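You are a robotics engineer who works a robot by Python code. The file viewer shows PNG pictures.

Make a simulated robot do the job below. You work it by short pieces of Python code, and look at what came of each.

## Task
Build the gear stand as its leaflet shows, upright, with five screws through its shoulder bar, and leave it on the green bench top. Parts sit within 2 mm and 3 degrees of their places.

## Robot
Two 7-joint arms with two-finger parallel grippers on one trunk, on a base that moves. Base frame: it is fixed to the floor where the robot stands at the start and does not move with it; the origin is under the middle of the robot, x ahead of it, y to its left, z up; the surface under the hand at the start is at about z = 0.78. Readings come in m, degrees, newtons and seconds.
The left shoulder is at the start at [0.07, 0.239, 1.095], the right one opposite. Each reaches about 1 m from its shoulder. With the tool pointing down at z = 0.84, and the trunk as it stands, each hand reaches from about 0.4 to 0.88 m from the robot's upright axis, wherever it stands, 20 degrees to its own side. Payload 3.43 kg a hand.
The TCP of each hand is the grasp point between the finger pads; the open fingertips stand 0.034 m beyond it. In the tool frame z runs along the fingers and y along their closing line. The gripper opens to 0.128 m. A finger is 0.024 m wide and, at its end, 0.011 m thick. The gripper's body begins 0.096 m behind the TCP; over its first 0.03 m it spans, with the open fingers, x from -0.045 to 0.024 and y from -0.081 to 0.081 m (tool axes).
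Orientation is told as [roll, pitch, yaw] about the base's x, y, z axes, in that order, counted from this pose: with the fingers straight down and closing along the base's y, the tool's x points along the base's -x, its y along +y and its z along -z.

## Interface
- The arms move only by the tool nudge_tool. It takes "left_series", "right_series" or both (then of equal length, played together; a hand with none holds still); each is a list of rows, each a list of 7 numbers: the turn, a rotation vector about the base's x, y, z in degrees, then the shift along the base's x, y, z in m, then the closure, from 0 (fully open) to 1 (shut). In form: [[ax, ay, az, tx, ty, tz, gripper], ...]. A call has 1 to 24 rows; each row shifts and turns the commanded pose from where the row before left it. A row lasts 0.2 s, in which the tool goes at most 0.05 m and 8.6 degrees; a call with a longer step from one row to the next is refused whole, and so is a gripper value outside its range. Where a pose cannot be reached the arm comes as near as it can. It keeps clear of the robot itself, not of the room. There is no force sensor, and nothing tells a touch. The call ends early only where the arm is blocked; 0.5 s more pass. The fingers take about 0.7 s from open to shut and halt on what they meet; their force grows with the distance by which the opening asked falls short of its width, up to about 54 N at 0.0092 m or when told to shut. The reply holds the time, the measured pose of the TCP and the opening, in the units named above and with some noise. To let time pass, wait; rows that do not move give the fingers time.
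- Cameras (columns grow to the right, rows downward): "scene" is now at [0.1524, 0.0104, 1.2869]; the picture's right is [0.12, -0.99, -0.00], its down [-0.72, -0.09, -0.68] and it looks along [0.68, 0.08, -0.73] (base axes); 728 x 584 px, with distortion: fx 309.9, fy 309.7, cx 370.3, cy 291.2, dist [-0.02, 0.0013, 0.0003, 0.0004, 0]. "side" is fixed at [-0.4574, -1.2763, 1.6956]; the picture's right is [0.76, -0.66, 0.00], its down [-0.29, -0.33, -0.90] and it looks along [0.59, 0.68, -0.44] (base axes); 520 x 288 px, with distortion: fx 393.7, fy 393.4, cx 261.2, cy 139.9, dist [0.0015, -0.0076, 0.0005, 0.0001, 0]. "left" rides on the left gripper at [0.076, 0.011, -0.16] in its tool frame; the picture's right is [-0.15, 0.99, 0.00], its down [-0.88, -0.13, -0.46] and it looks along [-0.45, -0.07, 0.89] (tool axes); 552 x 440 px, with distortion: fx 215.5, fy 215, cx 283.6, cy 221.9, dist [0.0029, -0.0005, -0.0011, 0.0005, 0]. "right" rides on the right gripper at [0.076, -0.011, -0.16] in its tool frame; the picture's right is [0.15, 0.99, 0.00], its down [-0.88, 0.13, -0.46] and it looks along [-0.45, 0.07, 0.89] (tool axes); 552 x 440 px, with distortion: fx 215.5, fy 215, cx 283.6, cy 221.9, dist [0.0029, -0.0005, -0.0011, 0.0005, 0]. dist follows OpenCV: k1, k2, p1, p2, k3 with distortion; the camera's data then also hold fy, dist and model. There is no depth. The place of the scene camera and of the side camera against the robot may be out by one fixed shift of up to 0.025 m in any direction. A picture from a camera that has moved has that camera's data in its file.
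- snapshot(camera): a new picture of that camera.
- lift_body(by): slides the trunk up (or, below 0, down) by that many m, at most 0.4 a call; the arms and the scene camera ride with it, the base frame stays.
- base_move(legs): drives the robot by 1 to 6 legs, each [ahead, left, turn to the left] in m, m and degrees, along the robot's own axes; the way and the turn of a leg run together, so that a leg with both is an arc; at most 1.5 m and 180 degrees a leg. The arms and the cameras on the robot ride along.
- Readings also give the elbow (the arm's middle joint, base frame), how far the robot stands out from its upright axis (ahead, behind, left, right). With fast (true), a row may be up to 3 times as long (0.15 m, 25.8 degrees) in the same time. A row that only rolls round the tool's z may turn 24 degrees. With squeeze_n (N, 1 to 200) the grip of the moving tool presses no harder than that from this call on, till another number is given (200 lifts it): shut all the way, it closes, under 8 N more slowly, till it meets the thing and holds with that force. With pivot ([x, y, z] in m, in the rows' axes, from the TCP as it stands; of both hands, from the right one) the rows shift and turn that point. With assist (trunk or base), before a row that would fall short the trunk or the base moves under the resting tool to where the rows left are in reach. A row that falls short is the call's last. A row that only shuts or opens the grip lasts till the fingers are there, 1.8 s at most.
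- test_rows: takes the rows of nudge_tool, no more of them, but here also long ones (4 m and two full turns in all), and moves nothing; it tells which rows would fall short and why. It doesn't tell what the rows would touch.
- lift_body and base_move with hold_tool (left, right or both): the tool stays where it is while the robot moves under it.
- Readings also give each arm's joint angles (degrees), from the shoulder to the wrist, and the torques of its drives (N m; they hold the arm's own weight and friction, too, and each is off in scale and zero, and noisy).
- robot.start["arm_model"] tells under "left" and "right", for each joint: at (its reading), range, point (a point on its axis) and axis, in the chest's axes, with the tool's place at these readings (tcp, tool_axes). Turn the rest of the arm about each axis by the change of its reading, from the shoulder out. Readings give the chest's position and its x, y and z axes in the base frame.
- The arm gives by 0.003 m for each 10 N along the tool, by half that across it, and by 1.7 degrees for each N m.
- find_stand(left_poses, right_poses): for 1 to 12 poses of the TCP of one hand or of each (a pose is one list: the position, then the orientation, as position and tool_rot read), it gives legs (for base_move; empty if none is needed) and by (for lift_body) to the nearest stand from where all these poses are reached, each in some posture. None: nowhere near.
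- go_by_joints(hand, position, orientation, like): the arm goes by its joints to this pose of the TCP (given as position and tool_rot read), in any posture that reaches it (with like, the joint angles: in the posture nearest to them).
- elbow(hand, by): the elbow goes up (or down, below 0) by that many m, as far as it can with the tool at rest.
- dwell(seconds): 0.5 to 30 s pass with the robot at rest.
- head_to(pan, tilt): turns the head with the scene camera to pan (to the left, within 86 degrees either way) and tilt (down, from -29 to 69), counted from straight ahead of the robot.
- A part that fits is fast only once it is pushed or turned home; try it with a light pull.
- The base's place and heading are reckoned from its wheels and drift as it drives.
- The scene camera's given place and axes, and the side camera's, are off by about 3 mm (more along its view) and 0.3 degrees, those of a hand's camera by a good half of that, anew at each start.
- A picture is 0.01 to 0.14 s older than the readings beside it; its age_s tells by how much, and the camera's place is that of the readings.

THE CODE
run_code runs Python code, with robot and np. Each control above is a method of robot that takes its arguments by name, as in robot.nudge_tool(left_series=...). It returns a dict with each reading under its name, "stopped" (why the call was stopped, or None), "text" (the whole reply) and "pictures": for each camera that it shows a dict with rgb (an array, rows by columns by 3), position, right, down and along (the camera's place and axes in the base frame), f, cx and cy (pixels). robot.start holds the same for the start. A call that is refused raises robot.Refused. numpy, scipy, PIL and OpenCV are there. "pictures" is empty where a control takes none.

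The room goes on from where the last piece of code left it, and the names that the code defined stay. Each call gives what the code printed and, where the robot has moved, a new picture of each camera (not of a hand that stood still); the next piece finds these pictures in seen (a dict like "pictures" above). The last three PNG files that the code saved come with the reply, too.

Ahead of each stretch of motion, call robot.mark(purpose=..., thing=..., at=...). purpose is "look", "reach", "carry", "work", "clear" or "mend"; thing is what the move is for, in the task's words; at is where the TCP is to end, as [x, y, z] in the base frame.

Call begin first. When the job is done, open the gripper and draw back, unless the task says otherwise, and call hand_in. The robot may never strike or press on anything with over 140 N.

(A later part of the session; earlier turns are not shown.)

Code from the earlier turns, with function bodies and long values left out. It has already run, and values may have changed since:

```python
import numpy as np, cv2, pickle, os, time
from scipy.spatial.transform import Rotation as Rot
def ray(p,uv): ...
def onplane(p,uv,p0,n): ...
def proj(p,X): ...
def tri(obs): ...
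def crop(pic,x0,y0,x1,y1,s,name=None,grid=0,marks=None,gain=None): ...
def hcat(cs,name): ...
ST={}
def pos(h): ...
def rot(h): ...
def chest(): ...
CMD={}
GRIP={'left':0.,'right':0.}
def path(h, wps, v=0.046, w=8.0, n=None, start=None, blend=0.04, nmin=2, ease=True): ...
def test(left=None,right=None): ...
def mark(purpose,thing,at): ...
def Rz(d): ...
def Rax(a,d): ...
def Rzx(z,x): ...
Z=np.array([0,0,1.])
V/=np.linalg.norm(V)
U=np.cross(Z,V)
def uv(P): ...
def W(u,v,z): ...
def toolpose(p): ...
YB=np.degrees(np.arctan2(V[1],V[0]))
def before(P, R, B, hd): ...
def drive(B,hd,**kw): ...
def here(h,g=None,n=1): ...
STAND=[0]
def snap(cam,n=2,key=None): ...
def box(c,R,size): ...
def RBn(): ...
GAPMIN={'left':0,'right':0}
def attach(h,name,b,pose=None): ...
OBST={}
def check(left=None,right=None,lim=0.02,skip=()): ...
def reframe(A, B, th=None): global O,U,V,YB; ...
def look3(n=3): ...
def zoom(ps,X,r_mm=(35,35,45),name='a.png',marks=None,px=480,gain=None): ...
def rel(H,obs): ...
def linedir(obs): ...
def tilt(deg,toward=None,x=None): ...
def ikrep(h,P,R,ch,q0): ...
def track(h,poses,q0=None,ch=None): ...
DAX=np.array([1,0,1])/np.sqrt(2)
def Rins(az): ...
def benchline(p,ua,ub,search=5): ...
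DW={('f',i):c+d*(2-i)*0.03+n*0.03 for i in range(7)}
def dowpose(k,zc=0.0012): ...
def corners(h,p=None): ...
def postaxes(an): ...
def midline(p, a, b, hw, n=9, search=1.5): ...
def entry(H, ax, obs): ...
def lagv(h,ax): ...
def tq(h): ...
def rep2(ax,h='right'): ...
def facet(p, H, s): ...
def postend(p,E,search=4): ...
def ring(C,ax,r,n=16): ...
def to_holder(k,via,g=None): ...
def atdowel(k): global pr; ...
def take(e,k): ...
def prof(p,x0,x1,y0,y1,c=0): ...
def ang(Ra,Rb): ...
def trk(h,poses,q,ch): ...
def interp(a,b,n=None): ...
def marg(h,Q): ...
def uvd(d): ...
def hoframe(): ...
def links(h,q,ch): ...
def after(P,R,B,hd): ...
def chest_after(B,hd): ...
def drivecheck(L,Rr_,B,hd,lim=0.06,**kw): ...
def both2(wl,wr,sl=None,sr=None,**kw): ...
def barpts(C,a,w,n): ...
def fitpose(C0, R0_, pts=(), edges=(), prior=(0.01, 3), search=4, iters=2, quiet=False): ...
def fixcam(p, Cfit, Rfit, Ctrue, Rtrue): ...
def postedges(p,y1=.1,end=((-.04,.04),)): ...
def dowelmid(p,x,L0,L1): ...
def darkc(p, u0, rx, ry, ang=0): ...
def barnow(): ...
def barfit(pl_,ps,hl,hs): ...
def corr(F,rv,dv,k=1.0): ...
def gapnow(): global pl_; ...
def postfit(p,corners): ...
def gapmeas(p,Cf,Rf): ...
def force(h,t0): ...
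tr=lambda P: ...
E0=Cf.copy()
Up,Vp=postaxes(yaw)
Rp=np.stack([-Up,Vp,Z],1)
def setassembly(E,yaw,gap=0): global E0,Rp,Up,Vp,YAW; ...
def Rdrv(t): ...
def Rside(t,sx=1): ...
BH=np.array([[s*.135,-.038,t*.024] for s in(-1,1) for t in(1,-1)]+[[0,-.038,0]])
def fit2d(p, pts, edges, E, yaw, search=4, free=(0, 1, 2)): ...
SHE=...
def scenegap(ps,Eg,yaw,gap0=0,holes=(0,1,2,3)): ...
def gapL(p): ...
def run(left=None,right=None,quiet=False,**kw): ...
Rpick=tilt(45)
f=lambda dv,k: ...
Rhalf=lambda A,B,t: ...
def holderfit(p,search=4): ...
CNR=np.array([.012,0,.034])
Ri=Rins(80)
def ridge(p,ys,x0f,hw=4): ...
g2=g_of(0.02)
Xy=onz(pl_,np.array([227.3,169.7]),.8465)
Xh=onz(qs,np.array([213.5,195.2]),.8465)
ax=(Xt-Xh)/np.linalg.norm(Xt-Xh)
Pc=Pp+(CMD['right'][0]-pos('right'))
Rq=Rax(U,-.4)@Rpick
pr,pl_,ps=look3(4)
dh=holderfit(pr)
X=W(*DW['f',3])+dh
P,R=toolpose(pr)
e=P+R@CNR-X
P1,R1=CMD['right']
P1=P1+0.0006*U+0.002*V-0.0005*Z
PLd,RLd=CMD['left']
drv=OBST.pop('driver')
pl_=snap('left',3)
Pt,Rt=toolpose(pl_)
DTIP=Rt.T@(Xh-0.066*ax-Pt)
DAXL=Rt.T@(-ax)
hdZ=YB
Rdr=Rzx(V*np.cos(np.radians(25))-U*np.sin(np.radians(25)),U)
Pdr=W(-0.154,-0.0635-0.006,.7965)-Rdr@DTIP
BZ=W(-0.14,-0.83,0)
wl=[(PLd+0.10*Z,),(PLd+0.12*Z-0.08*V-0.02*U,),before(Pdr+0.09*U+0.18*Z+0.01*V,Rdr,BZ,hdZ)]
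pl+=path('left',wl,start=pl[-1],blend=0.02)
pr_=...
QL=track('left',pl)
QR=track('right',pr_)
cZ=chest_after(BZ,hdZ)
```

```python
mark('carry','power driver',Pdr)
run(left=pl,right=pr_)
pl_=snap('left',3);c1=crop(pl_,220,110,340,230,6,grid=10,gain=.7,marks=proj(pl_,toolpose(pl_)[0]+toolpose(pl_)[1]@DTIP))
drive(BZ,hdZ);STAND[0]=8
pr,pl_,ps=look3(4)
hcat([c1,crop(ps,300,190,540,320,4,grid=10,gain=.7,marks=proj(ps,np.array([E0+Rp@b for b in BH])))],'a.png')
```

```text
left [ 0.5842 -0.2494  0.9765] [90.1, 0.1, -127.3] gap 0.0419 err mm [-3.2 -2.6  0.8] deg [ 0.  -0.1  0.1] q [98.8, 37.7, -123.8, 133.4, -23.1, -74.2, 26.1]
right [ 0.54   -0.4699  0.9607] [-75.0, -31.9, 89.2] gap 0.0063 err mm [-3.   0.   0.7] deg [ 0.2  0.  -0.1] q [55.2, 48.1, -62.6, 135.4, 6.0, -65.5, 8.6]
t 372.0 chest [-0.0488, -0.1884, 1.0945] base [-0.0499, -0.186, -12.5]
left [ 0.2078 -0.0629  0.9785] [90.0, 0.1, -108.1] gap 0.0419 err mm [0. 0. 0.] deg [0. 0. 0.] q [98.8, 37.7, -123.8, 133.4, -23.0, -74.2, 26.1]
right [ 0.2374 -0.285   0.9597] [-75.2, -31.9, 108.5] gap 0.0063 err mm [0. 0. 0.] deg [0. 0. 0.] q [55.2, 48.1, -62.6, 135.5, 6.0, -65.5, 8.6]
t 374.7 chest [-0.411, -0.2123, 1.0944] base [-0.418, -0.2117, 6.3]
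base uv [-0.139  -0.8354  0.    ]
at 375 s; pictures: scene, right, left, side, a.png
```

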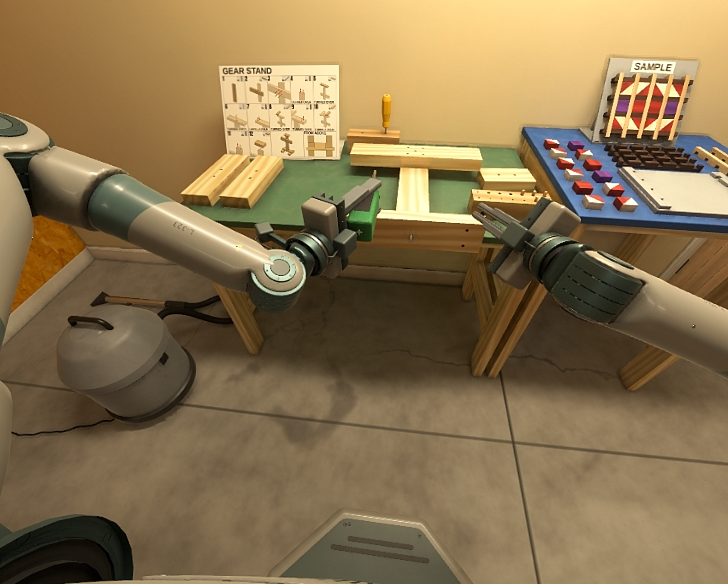

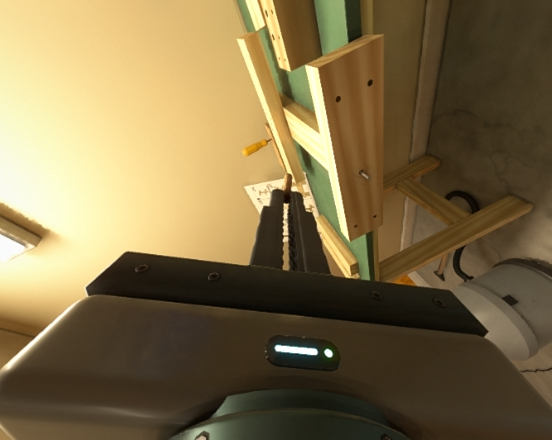

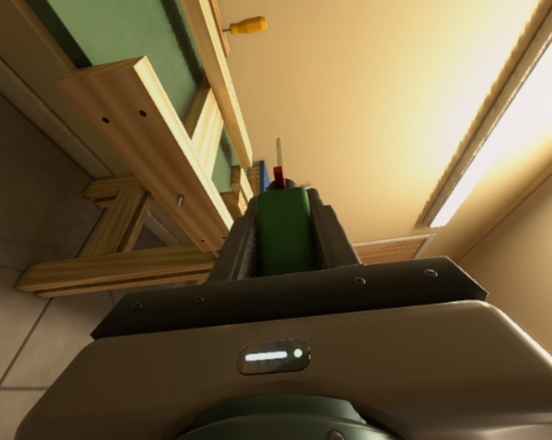

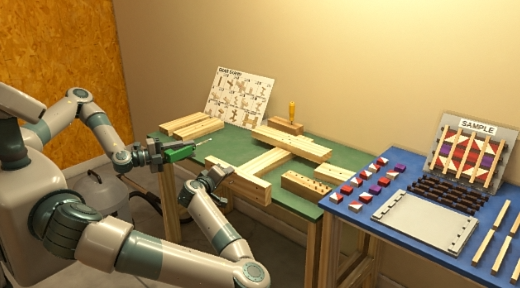

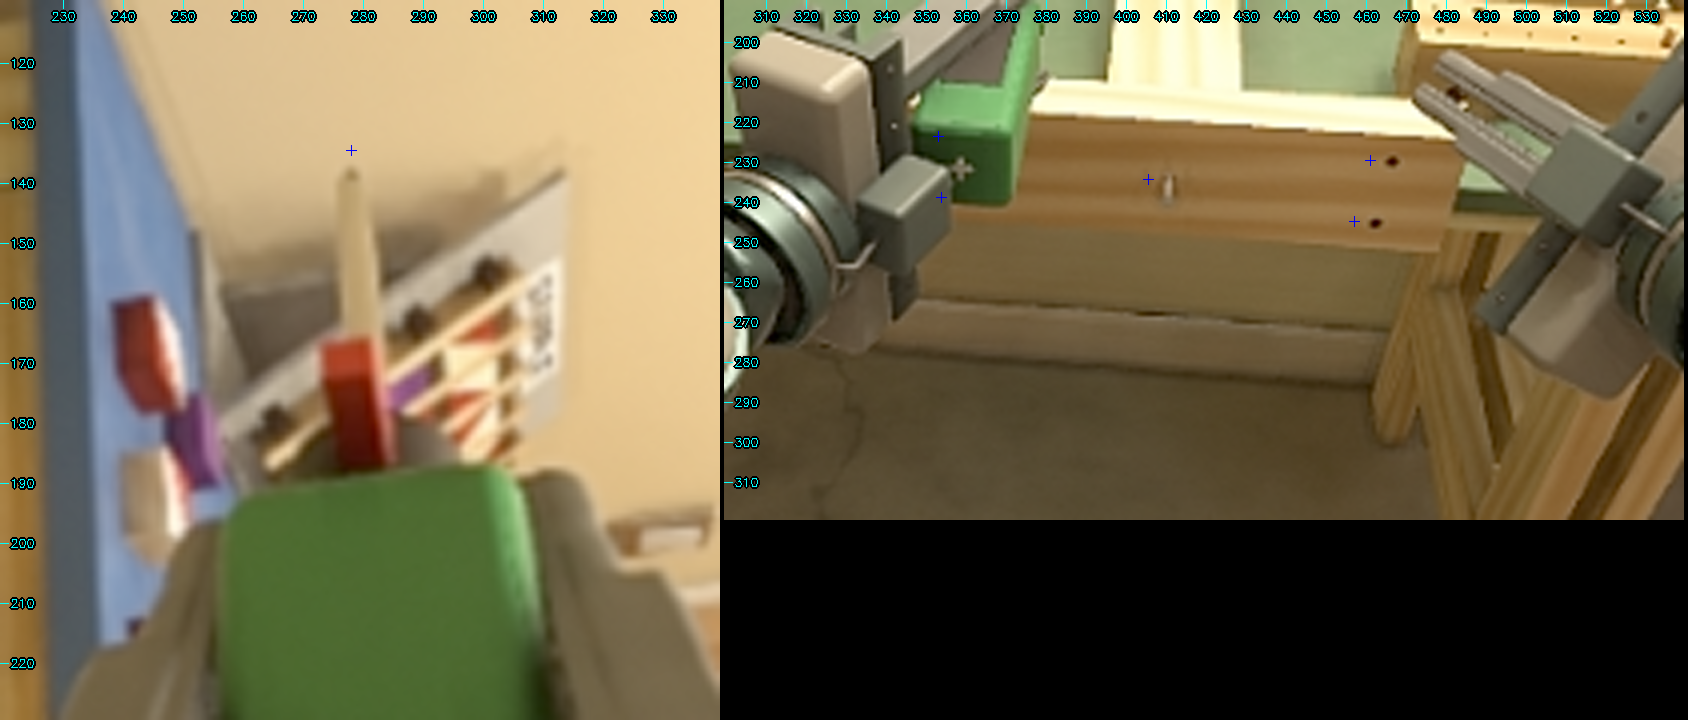

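```python
Cs,ys,e1=fit2d(ps,[],SHE,E0-0.012*U,0,search=6);print(uv(Cs),ys,e1)
benchline(ps,0.28,0.5,5)
Rs_=np.stack([-postaxes(ys)[0],postaxes(ys)[1],Z],1)
pts=[(BH[2],darkc(ps,(466.4,229.7),1.6,1.3)),(BH[3],darkc(ps,(462.3,245.2),1.6,1.3))]
Cb,yb,e2=fit2d(ps,pts,[([-.04,0,.0445],[.17,0,.0445])][:0]+[([.05,0,.0445],[.14,0,.0445])],Cs,ys,free=(0,1));print(uv(Cb),e2)
for p,us in((pr,[(338.5,99),(370,83)]),(pl_,[(142.7,113.8),(105.3,120.6)])):
    for u,i in zip(us,(2,3) if p is pr else (0,1)):
        u=darkc(p,u,3,3);X=onplane(p,u,Cb-0.038*Rs_[:,1],Rs_[:,1]);print(p['cam'],(uvd(X-(Cb+Rs_@BH[i]))*1e3).round(1))
zoom((pr,pl_,ps),Cb-0.05*V,(40,40,40),px=520,gain=.7)
```

```text
[-0.1679  0.0013  0.7955] -0.6230383918866534 0.18079164556198213
scene bench edge v at u=0 0.0382 ang 6.2 31 0.002491291065388732
[-0.1683 -0.0007  0.7955] 0.20503269760864684
right [1.1 0.  3.1]
right [1.2 0.  3. ]
left [2.8 0.  4.2]
left [2.8 0.  5.1]
at 375 s; pictures: a.png
```

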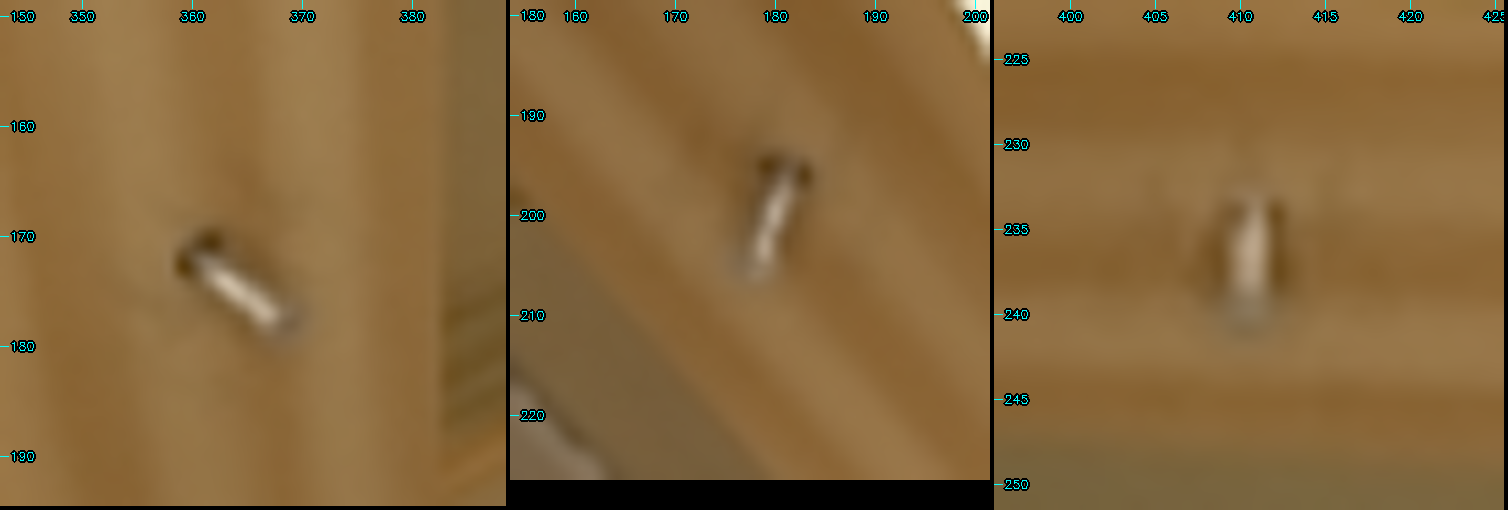

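```python
reframe([[-0.1535,-0.002]],[uv(Cb)[:2]-[0,0.001]],np.radians(-0.6));setassembly(W(-0.1535,-0.002,.7955),0,0)
Hh,e=tri([(pr,np.array([360.7,171.6])),(pl_,np.array([181,195.7]))]);Hd,e2=tri([(pr,np.array([368.5,178.1])),(pl_,np.array([178,205.6]))]);print(uv(Hh),e,uv(Hd),e2)
OBST['screw']=box(E0-0.05*V+0.0015*Z,RBn(),[.008,.026,.008])
Pt,Rt=toolpose(pl_);dtip=Rt.T@ray(pl_,np.array([278.,137.5]))[0];c0=Rt.T@(pl_['position']-Pt)
t=(DTIP-c0)@dtip;print(c0+t*dtip,DTIP)
DTIP=c0+t*dtip;DAXL=DTIP-np.array([0,0.0008,0.0]);DAXL=(DTIP-(DTIP-0.134*np.array([0.4124,-0.0005,0.911])+np.array([0.002,0,-0.001])));DAXL/=np.linalg.norm(DAXL)
DAXL=np.array([0.4065,-0.0005,0.9136])
a_d=np.degrees(np.arctan2(DAXL[0],DAXL[2]));Rdr=Rzx(V*np.cos(np.radians(a_d))-U*np.sin(np.radians(a_d)),U)
Pdr=Hd-0.009*V-Rdr@DTIP
pl=path('left',[(Pdr-0.02*V+0.05*Z+0.02*U,Rdr),(Pdr-0.015*V,),(Pdr,)],v=0.035,blend=0.015)
check(left=pl,lim=0.04);test(left=pl)
```

```text
reframe du,dv -0.0149 0.0019 deg -0.6 n 1 rms 0.0
[-0.1504 -0.0371  0.7981] [array([-0.21,  0.02]), array([-0.2,  0.1])] [-0.1499 -0.0605  0.7987] [array([-0.38,  0.02]), array([-0.36,  0.19])]
[0.0525 0.0001 0.1227] [0.0558 0.0008 0.123 ]
rows 9 near: l.bit/screw 4@8, l.bit/basebar 29@8
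every row is in reach
at 375 s; pictures: scene, side
```

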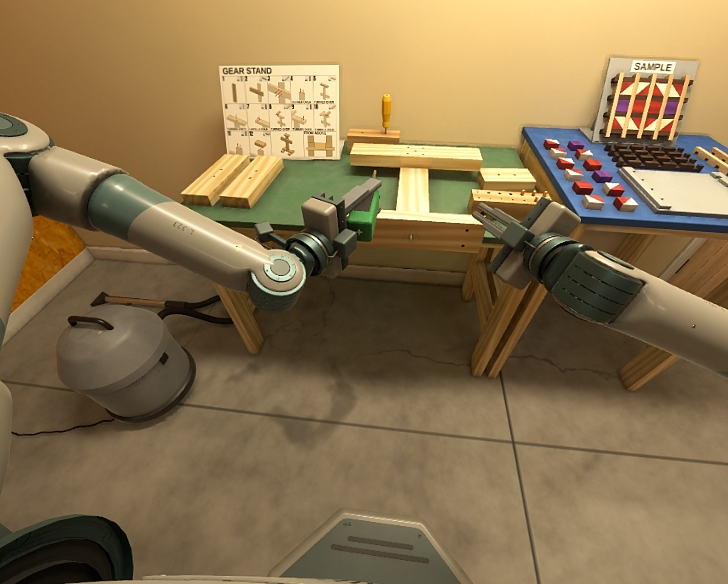

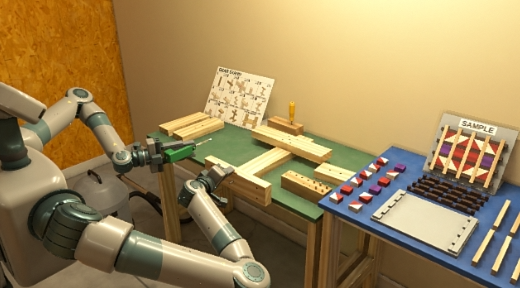

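```python
run(left=pl)
pr,pl_,ps=look3(6)
P,R=toolpose(pl_)
zoom((pr,pl_,ps),Hd-0.015*V,(50,35,60),px=560,gain=.7)
```

```text
left [ 0.2144 -0.1526  0.7979] [89.9, 0.0, -107.4] gap 0.0419 err mm [ 1.9  0.6 -0.7] deg [ 0.   0.1 -0.1] q [74.9, 22.1, -123.1, 114.5, -36.3, -81.6, 27.2]
right [ 0.2393 -0.2859  0.9596] [-75.1, -31.9, 108.5] gap 0.0063 err mm [ 1.9 -0.9 -0.1] deg [-0.   0.1  0.1] q [55.6, 48.1, -62.5, 135.6, 6.4, -65.7, 8.6]
t 377.0 chest [-0.4101, -0.2141, 1.0921] base [-0.418, -0.2117, 6.3]
at 377 s; pictures: scene, left, side, a.png
```

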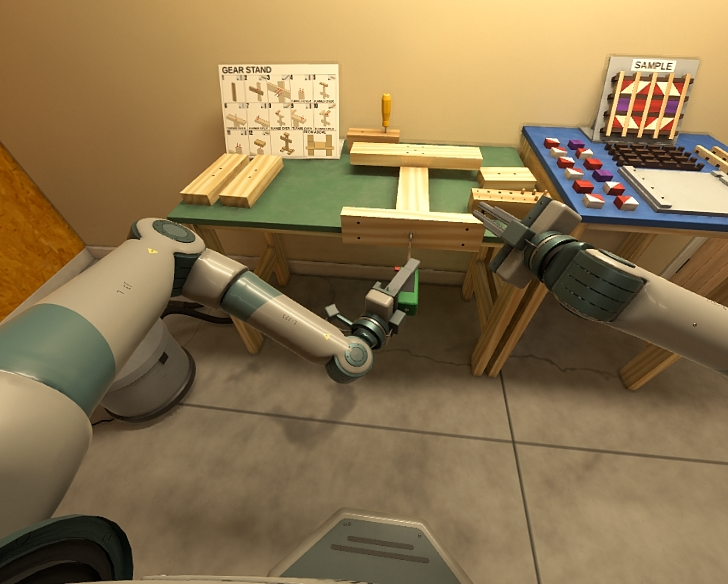

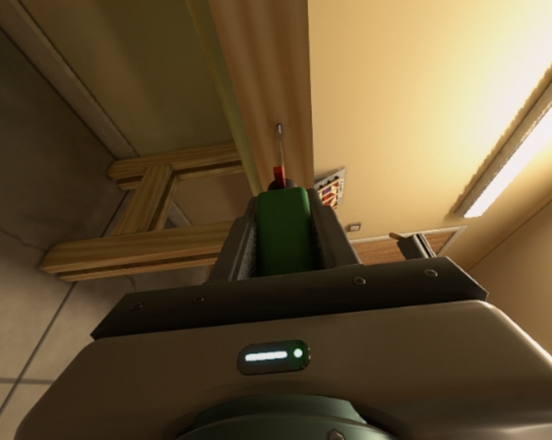

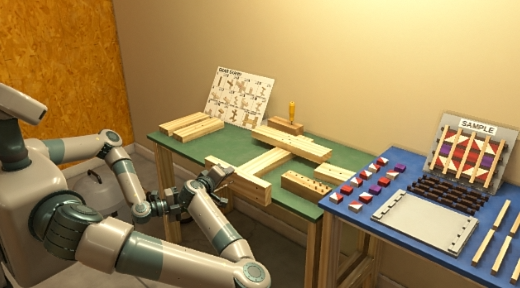

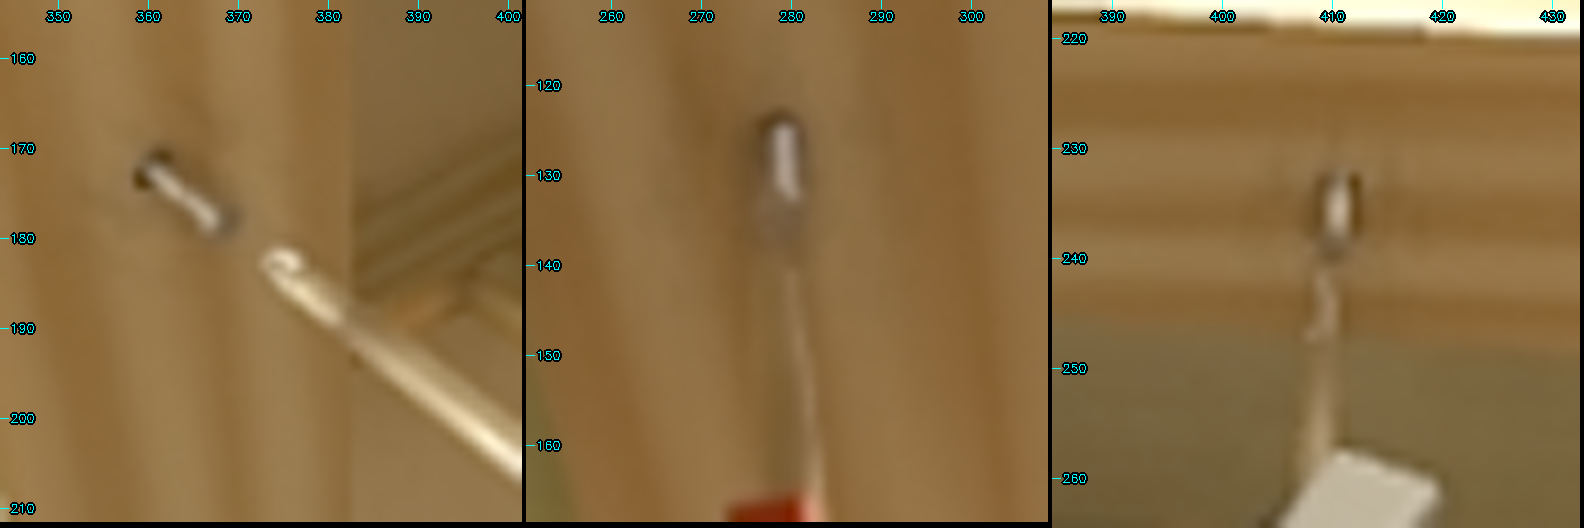

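```python
def enh(p,x0,y0,x1,y1,s,marks=None):
    w=p['rgb'].astype(np.float32);c=w[y0:y1,x0:x1];bg=np.median(c.reshape(-1,3),0);im=np.clip(128+(w-bg)*np.array([2.5,2.5,3.5]),0,255)
    return crop(im,x0,y0,x1,y1,s,grid=5,marks=marks)
hcat([enh(pr,352,164,402,208,13),enh(pl_,266,118,292,168,12),enh(ps,400,226,422,262,16)],'a.png')
```

```text
at 377 s; pictures: a.png
```

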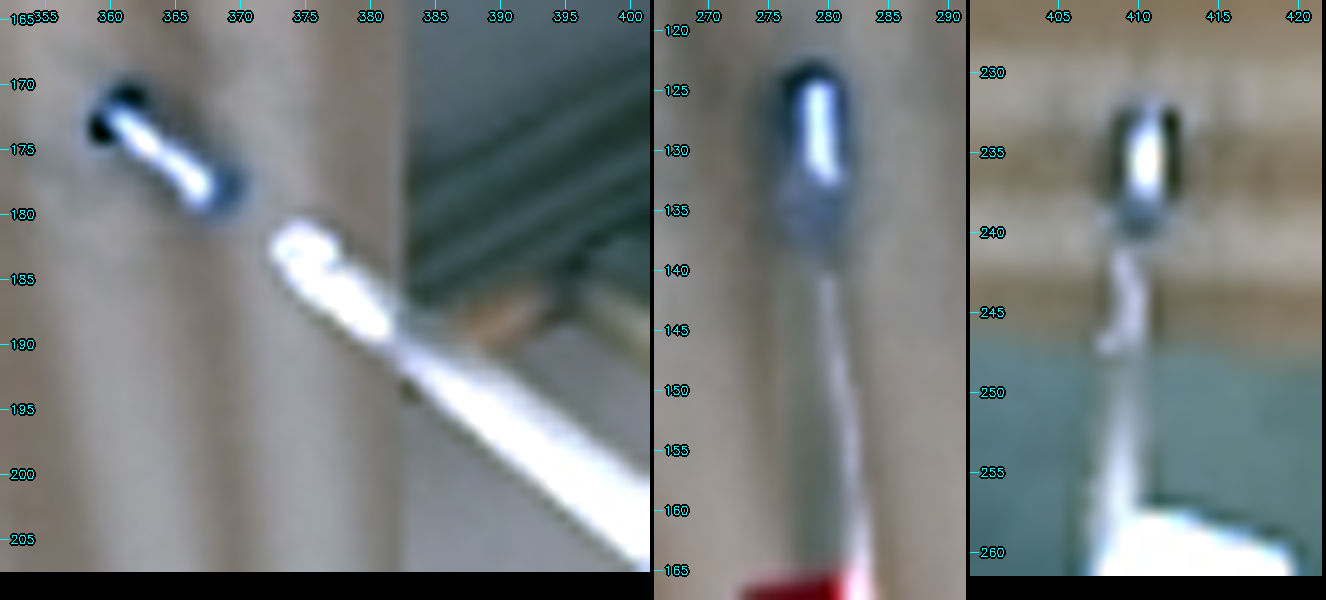

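```python
oR=(pr,np.array([368.2,178.0]),(386,192.6),(400,203.1));oL=(pl_,np.array([278.7,135.0]),(278.0,137.5),(279.7,165));oS=(ps,np.array([410.0,238.9]),(409.4,243),(408.7,255))
for o in([oR,oL],[oL,oS],[oR,oS],[oR,oL,oS]): d,dr=entry(Hd,V,o)
dt=rel(Hd,[(pr,oR[1],(372,181.4)),(pl_,oL[1],(278,137.5)),(ps,oS[1],(409.5,241.3))])
print(uvd(linedir([(pr,(360.5,172),(368.2,178)),(pl_,(278.2,125),(278.7,135)),(ps,(410.3,233.3),(410,238.9))])))
```

```text
entry-hole u,v,z mm [ 3.9 -0.  -0.7] axis off deg u,v,z [ 0.3 -0.   0.7]
entry-hole u,v,z mm [ 0.9 -0.  -1. ] axis off deg u,v,z [-0.6 -0.   0.6]
entry-hole u,v,z mm [ 0.9 -0.   1.3] axis off deg u,v,z [-0.5 -0.   1.2]
entry-hole u,v,z mm [ 1.5 -0.  -0.1] axis off deg u,v,z [-0.4 -0.   0.8]
tip-hole u,v,z mm [ 1.7 -9.3 -0.7] [array([-0.06, -0.26]), array([0.27, 0.3 ]), array([-0.28,  0.06])]
[-0.0124  0.9998  0.0123]
at 377 s; pictures: none, as the robot has not moved
```

```python
P0,R0c=CMD['left']
run(left=path('left',[(P0-0.0014*U+0.0006*Z+0.0062*V,)],v=0.004),quiet=True);rep2(V,'left');T0L=tq('left')
pr,pl_,ps=look3(6)
hcat([enh(pr,352,164,402,208,13),enh(pl_,266,118,292,168,12),enh(ps,400,226,422,262,16)],'a.png')
```

```text
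t 377.8 tcp [-0.1503 -0.1954  0.7987] lag uvz [ 0.8 -1.3  0.5] gap 0.0419 rot [ 0.   0.1 -0.1] other [-0.283  -0.1916  0.9594] tq [25.38  1.36 12.58  5.11 -1.32 -0.54  0.2 ]
at 378 s; pictures: scene, left, side, a.png
```

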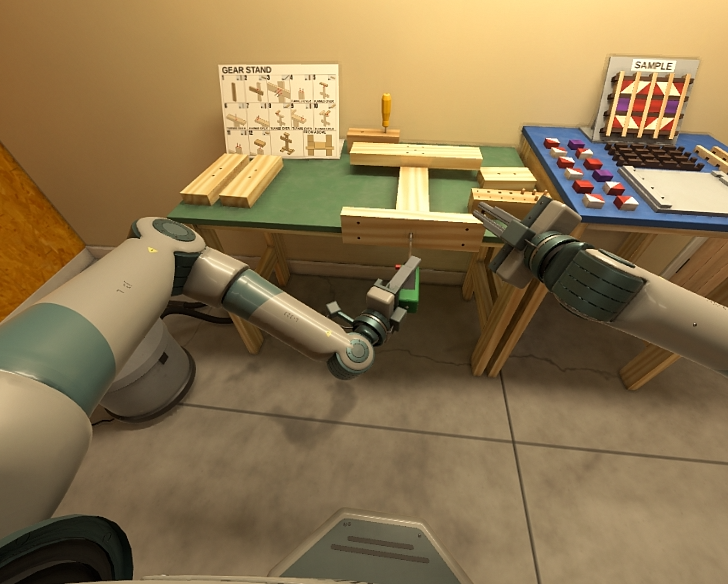

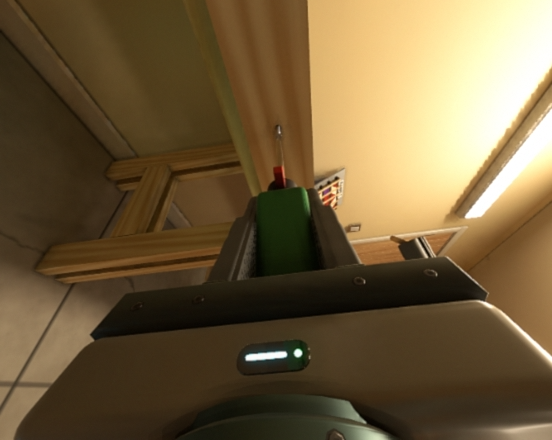

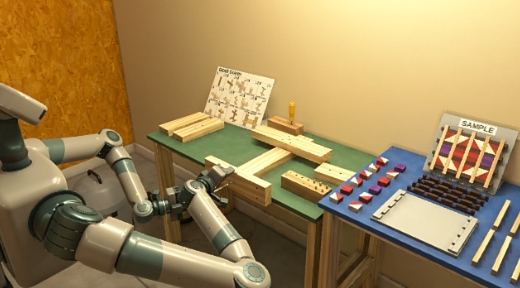

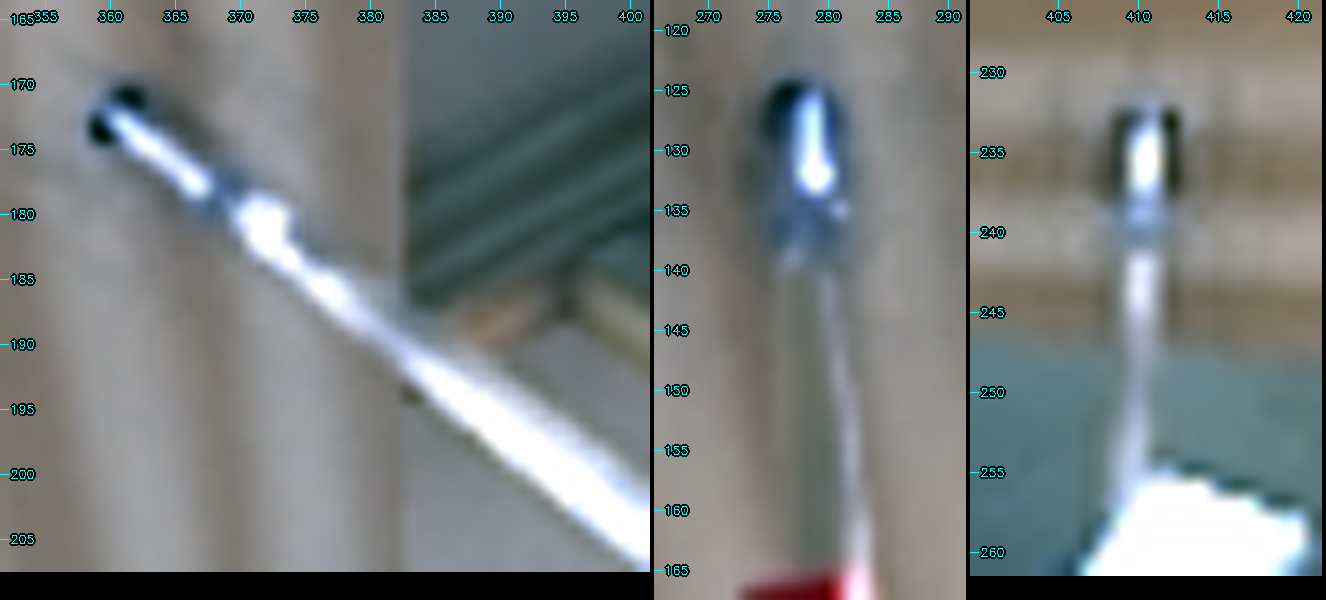

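```python
PD0=pos('left').copy();RD0=rot('left').copy();L0=CMD['left'][0]-pos('left')
def tipnow(): return pos('left')+rot('left')@DTIP
TIP0=tipnow()
def feedV(steps,du=0.0,dz=0.0):
    P0,R0c=CMD['left'];c=np.cumsum(steps);pl=[(P0+s*V+(du*U+dz*Z)*(i+1)/len(c),R0c,1) for i,s in enumerate(c)];r=run(left=pl,quiet=True)
    print('t',ST['clock'],'tcp',(uvd(pos('left')-PD0)*1e3).round(1),'tip',(uvd(tipnow()-TIP0)*1e3).round(1),'lag',(uvd(CMD['left'][0]-pos('left')-L0)*1e3).round(1),'turn',uvd(np.degrees(Rot.from_matrix(rot('left')@RD0.T).as_rotvec())).round(1),'F',*force('left',T0L));return r
mark('work','screw (drive it home)',PD0+0.027*V)
feedV([.0015,.002,.002,.002,.002,.002])
pr,pl_,ps=look3(4)
hcat([enh(pr,352,164,402,208,13),crop(pl_,250,110,320,200,6,grid=10,gain=.7),enh(ps,400,226,422,262,16)],'a.png')
```

```text
t 379.5 tcp [ 1.1  6.7 -0.9] tip [ 0.7  6.7 -0.9] lag [-1.1  4.8  0.9] turn [ 0.   0.  -0.2] F [ 0.  13.  -0.9] [-0.03  0.04 -0.22]
camera moved [ 0.0988 -0.0322  0.81  ] [ 0.0991 -0.0322  0.8099]
at 383 s; pictures: scene, left, side, a.png
```

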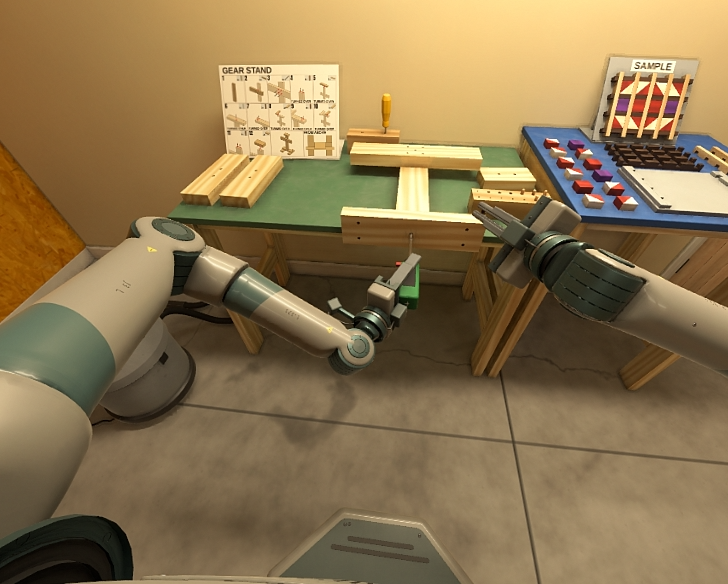

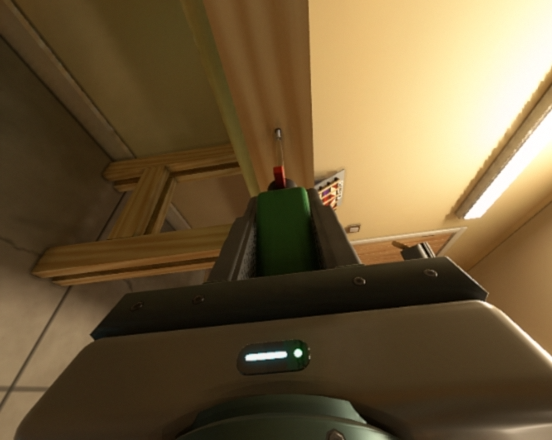

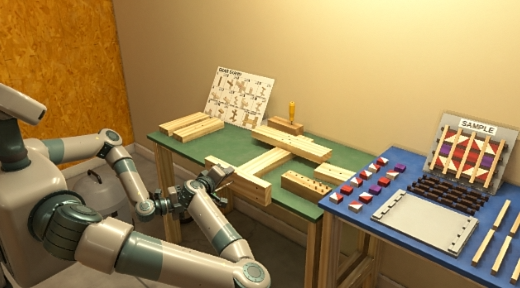

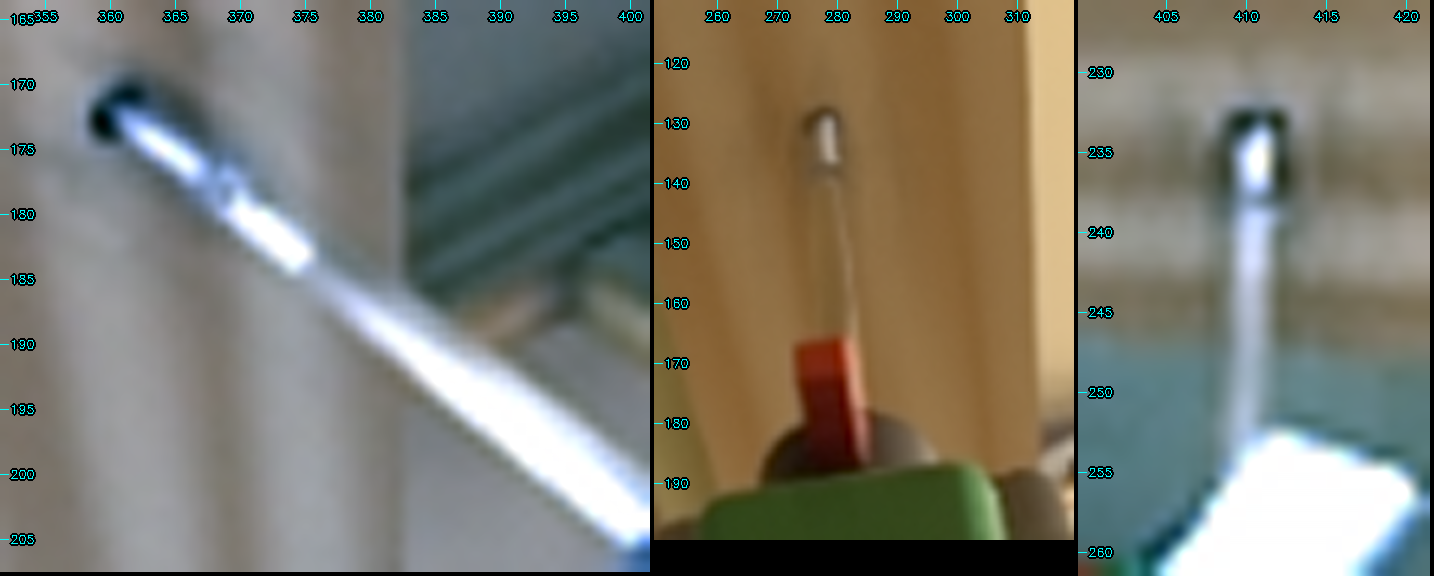

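```python
feedV([.003,.003,.002]+[.0007]*16,dz=0.0005)
for it in range(3):
    v0=(pos('left')-PD0)@V;lag=(CMD['left'][0]-pos('left')-L0)@V;t0=ST['clock']
    if v0>0.0265: break
    n=int(np.clip((0.029-v0)/0.0026/0.2,4,16));tot=max(0.0145+0.0026*.2*n-lag,0)
    feedV([tot/n]*n);print('   rate',round(((pos('left')-PD0)@V-v0)/(ST['clock']-t0)*1e3,2))
    if (pos('left')-PD0)@V-v0<0.001: break
pr,pl_,ps=look3(2)
hcat([crop(pr,345,157,395,201,12,grid=5,gain=.7),crop(pl_,250,110,320,200,6,grid=10,gain=.7),crop(ps,400,226,422,262,16,gain=.7)],'a.png')
```

```text
t 388.6 tcp [ 0.  19.7 -0.4] tip [ 0.  19.7  0.4] lag [-0.  11.   0.9] turn [-0.3 -0.7  0. ] F [-4.4 29.1 -3.3] [0.04 0.28 0.11]
t 392.4 tcp [ 0.1 27.5 -0.4] tip [ 0.4 27.5  0.5] lag [-0.1 15.1  0.9] turn [-0.4 -0.9  0.1] F [-5.8 37.6 -5.7] [-0.26  0.4   0.01]
   rate 2.04
at 393 s; pictures: scene, left, side, a.png
```

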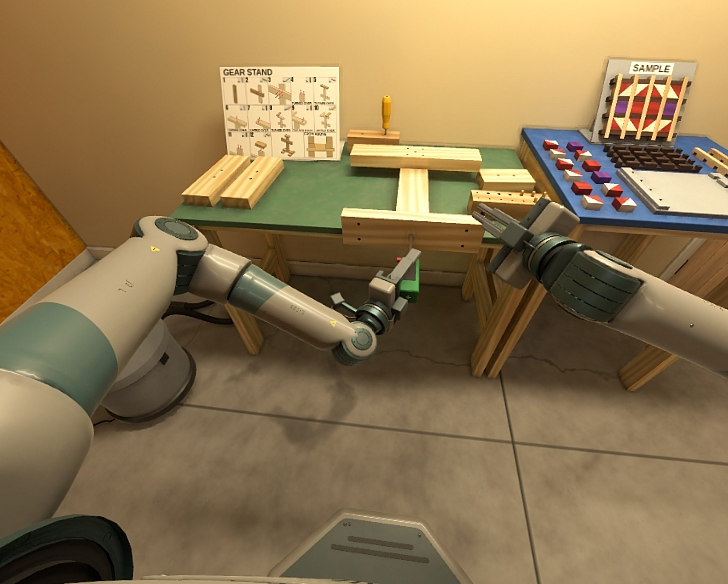

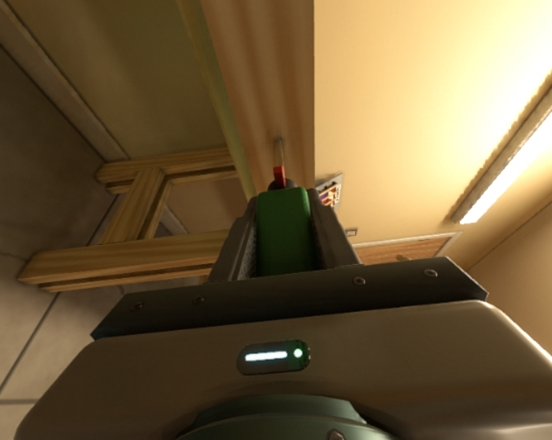

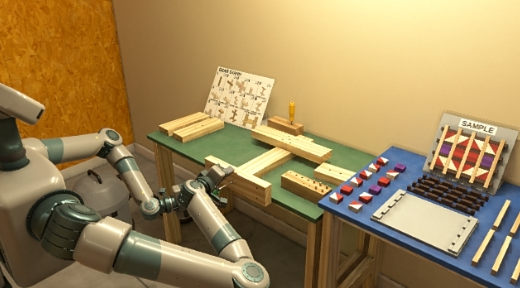

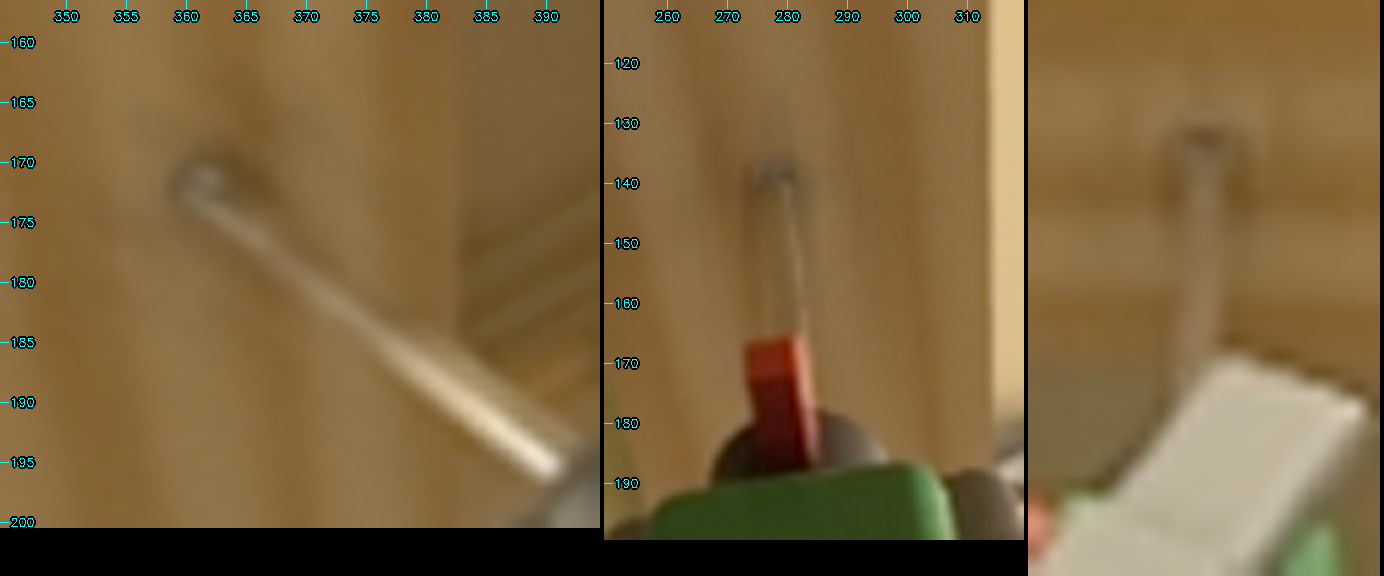

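```python
feedV([.0004]*6)
feedV([.0002]*4)
pr,pl_,ps=look3(2)
hcat([crop(pr,345,157,395,201,12,grid=5,gain=.7),crop(pl_,250,110,320,200,6,grid=10,gain=.7),crop(ps,400,226,422,262,16,gain=.7)],'a.png')
```

```text
t 394.2 tcp [ 0.4 28.4 -0.4] tip [ 0.2 28.4  0.6] lag [-0.4 16.5  0.9] turn [-0.4 -1.3 -0.1] F [-7.3 41.8 -5.7] [-0.09  0.48  0.19]
t 395.1 tcp [ 0.3 28.4 -0.4] tip [ 0.1 28.4  0.7] lag [-0.3 17.3  0.9] turn [-0.5 -1.2 -0.1] F [-6.1 40.7 -5.5] [-0.03  0.36 -0.01]
at 395 s; pictures: scene, side, a.png
```

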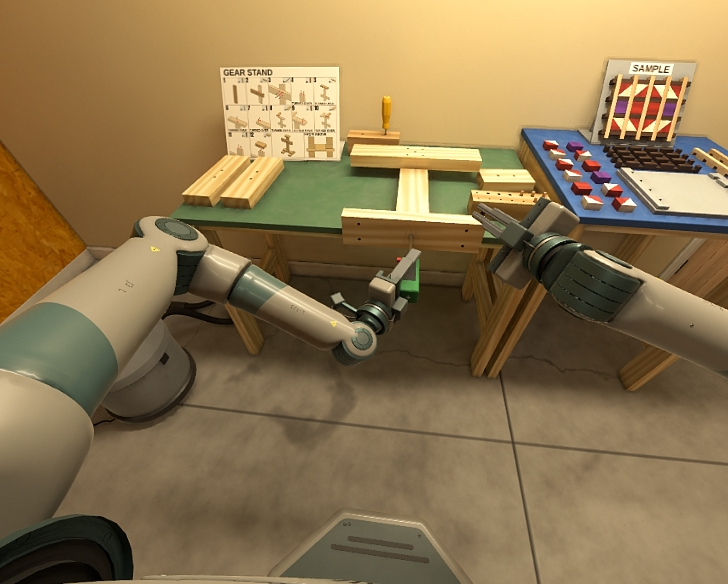

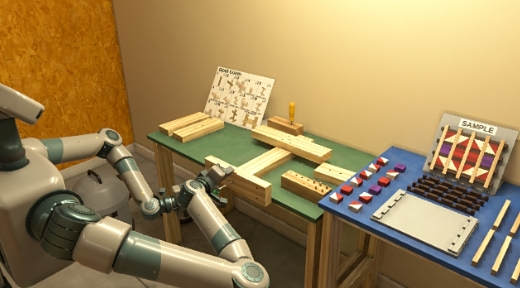

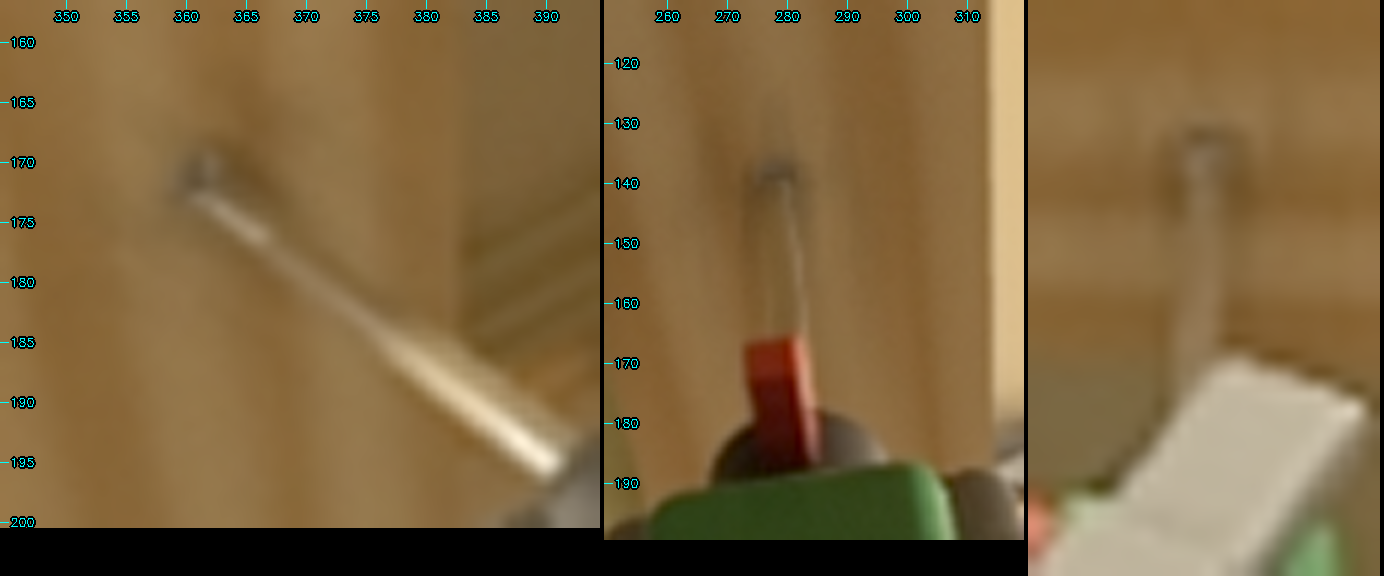

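```python
OBST.pop('screw')
Ri=Rins(80);DT=CNR+0.0185*DAX
def bhole(s,t): return E0+s*0.135*Up-0.038*Vp+t*0.024*Z
OFFR=np.array(0.002*U+0.001*V+0.0025*Z)
H=bhole(1,-1);Pi=H+OFFR-0.006*V-Ri@DT
P0,R0c=CMD['left']
PLv=W(0.09,-0.01,0.985);Rd=tilt(25)
pl=path('left',[(P0-0.045*V,),(P0-0.06*V+0.07*U+0.06*Z,Rhalf(R0c,Rd,.2)),(W(0.08,-0.13,0.98),Rhalf(R0c,Rd,.7)),(PLv,Rd)],blend=0.02)
pr_=here('right',None,7)+path('right',[(Pi-0.06*V+0.04*Z-0.05*U,Ri),(Pi-0.025*V,),(Pi,)],blend=0.025,v=0.035)
check(left=pl,right=pr_,lim=0.06,frm=2);test(left=pl,right=pr_);QL=track('left',pl);QR=track('right',pr_);print(len(pl),len(pr_))
```

```text
rows 19 near: r.dowel/basebar 6@18, r.tip+1/basebar 24@18, r.tip-1/basebar 24@18, l.bit/basebar 24@2, r.dowel/bench 43@18, r.fin+1/basebar 51@18, r.fin-1/basebar 51@18
every row is in reach
left max err 0.0001 at 0 end [ 90.  28. -72.  70.  67. -88.  39.] min [  75.   21. -122.   70.  -35.  -91.   29.] max [ 90.  42. -72. 129.  67. -76.  43.] step 11.0
right max err 0.0001 at 18 end [ 53.  19. -79.  86. -26. -20. -13.] min [ 53.  19. -82.  86. -26. -64. -14.] max [ 55.  48. -63. 134.   6. -20.   9.] step 7.0
18 19
at 395 s; pictures: scene, side
```

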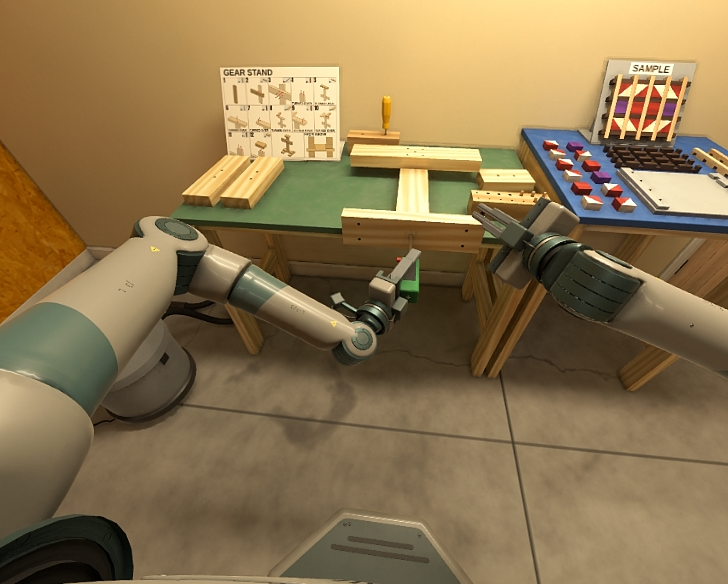

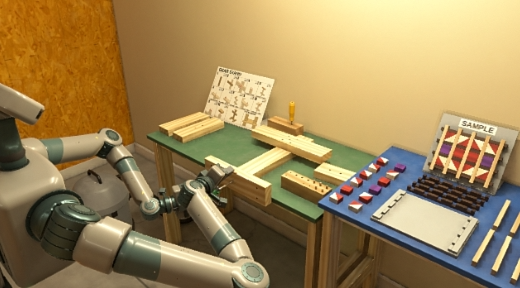

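```python
mark('carry','dowel',Pi+0.02*V)
run(left=pl,right=pr_)
pr,pl_,ps=look3(6)
P,R=toolpose(pr)
zoom((pr,pl_,ps),H-0.008*V,(28,35,45),px=560,gain=.7,marks=np.array([H+OFFR]))
```

```text
left [0.3776 0.1066 0.9844] [-0.2, -25.1, 6.6] gap 0.0419 err mm [ 1.1  1.  -0.6] deg [-0.2 -0.1 -0.2] q [89.2, 29.2, -70.5, 73.0, 66.7, -88.8, 40.3]
right [ 0.3059 -0.0258  0.7776] [-83.0, 7.0, 142.0] gap 0.0063 err mm [ 0.7 -0.4  0.9] deg [ 0.1 -0.  -0.1] q [52.9, 19.7, -78.8, 87.4, -26.0, -20.9, -13.8]
t 400.1 chest [-0.4094, -0.2104, 1.0959] base [-0.418, -0.2117, 6.3]
at 400 s; pictures: scene, right, left, side, a.png
```

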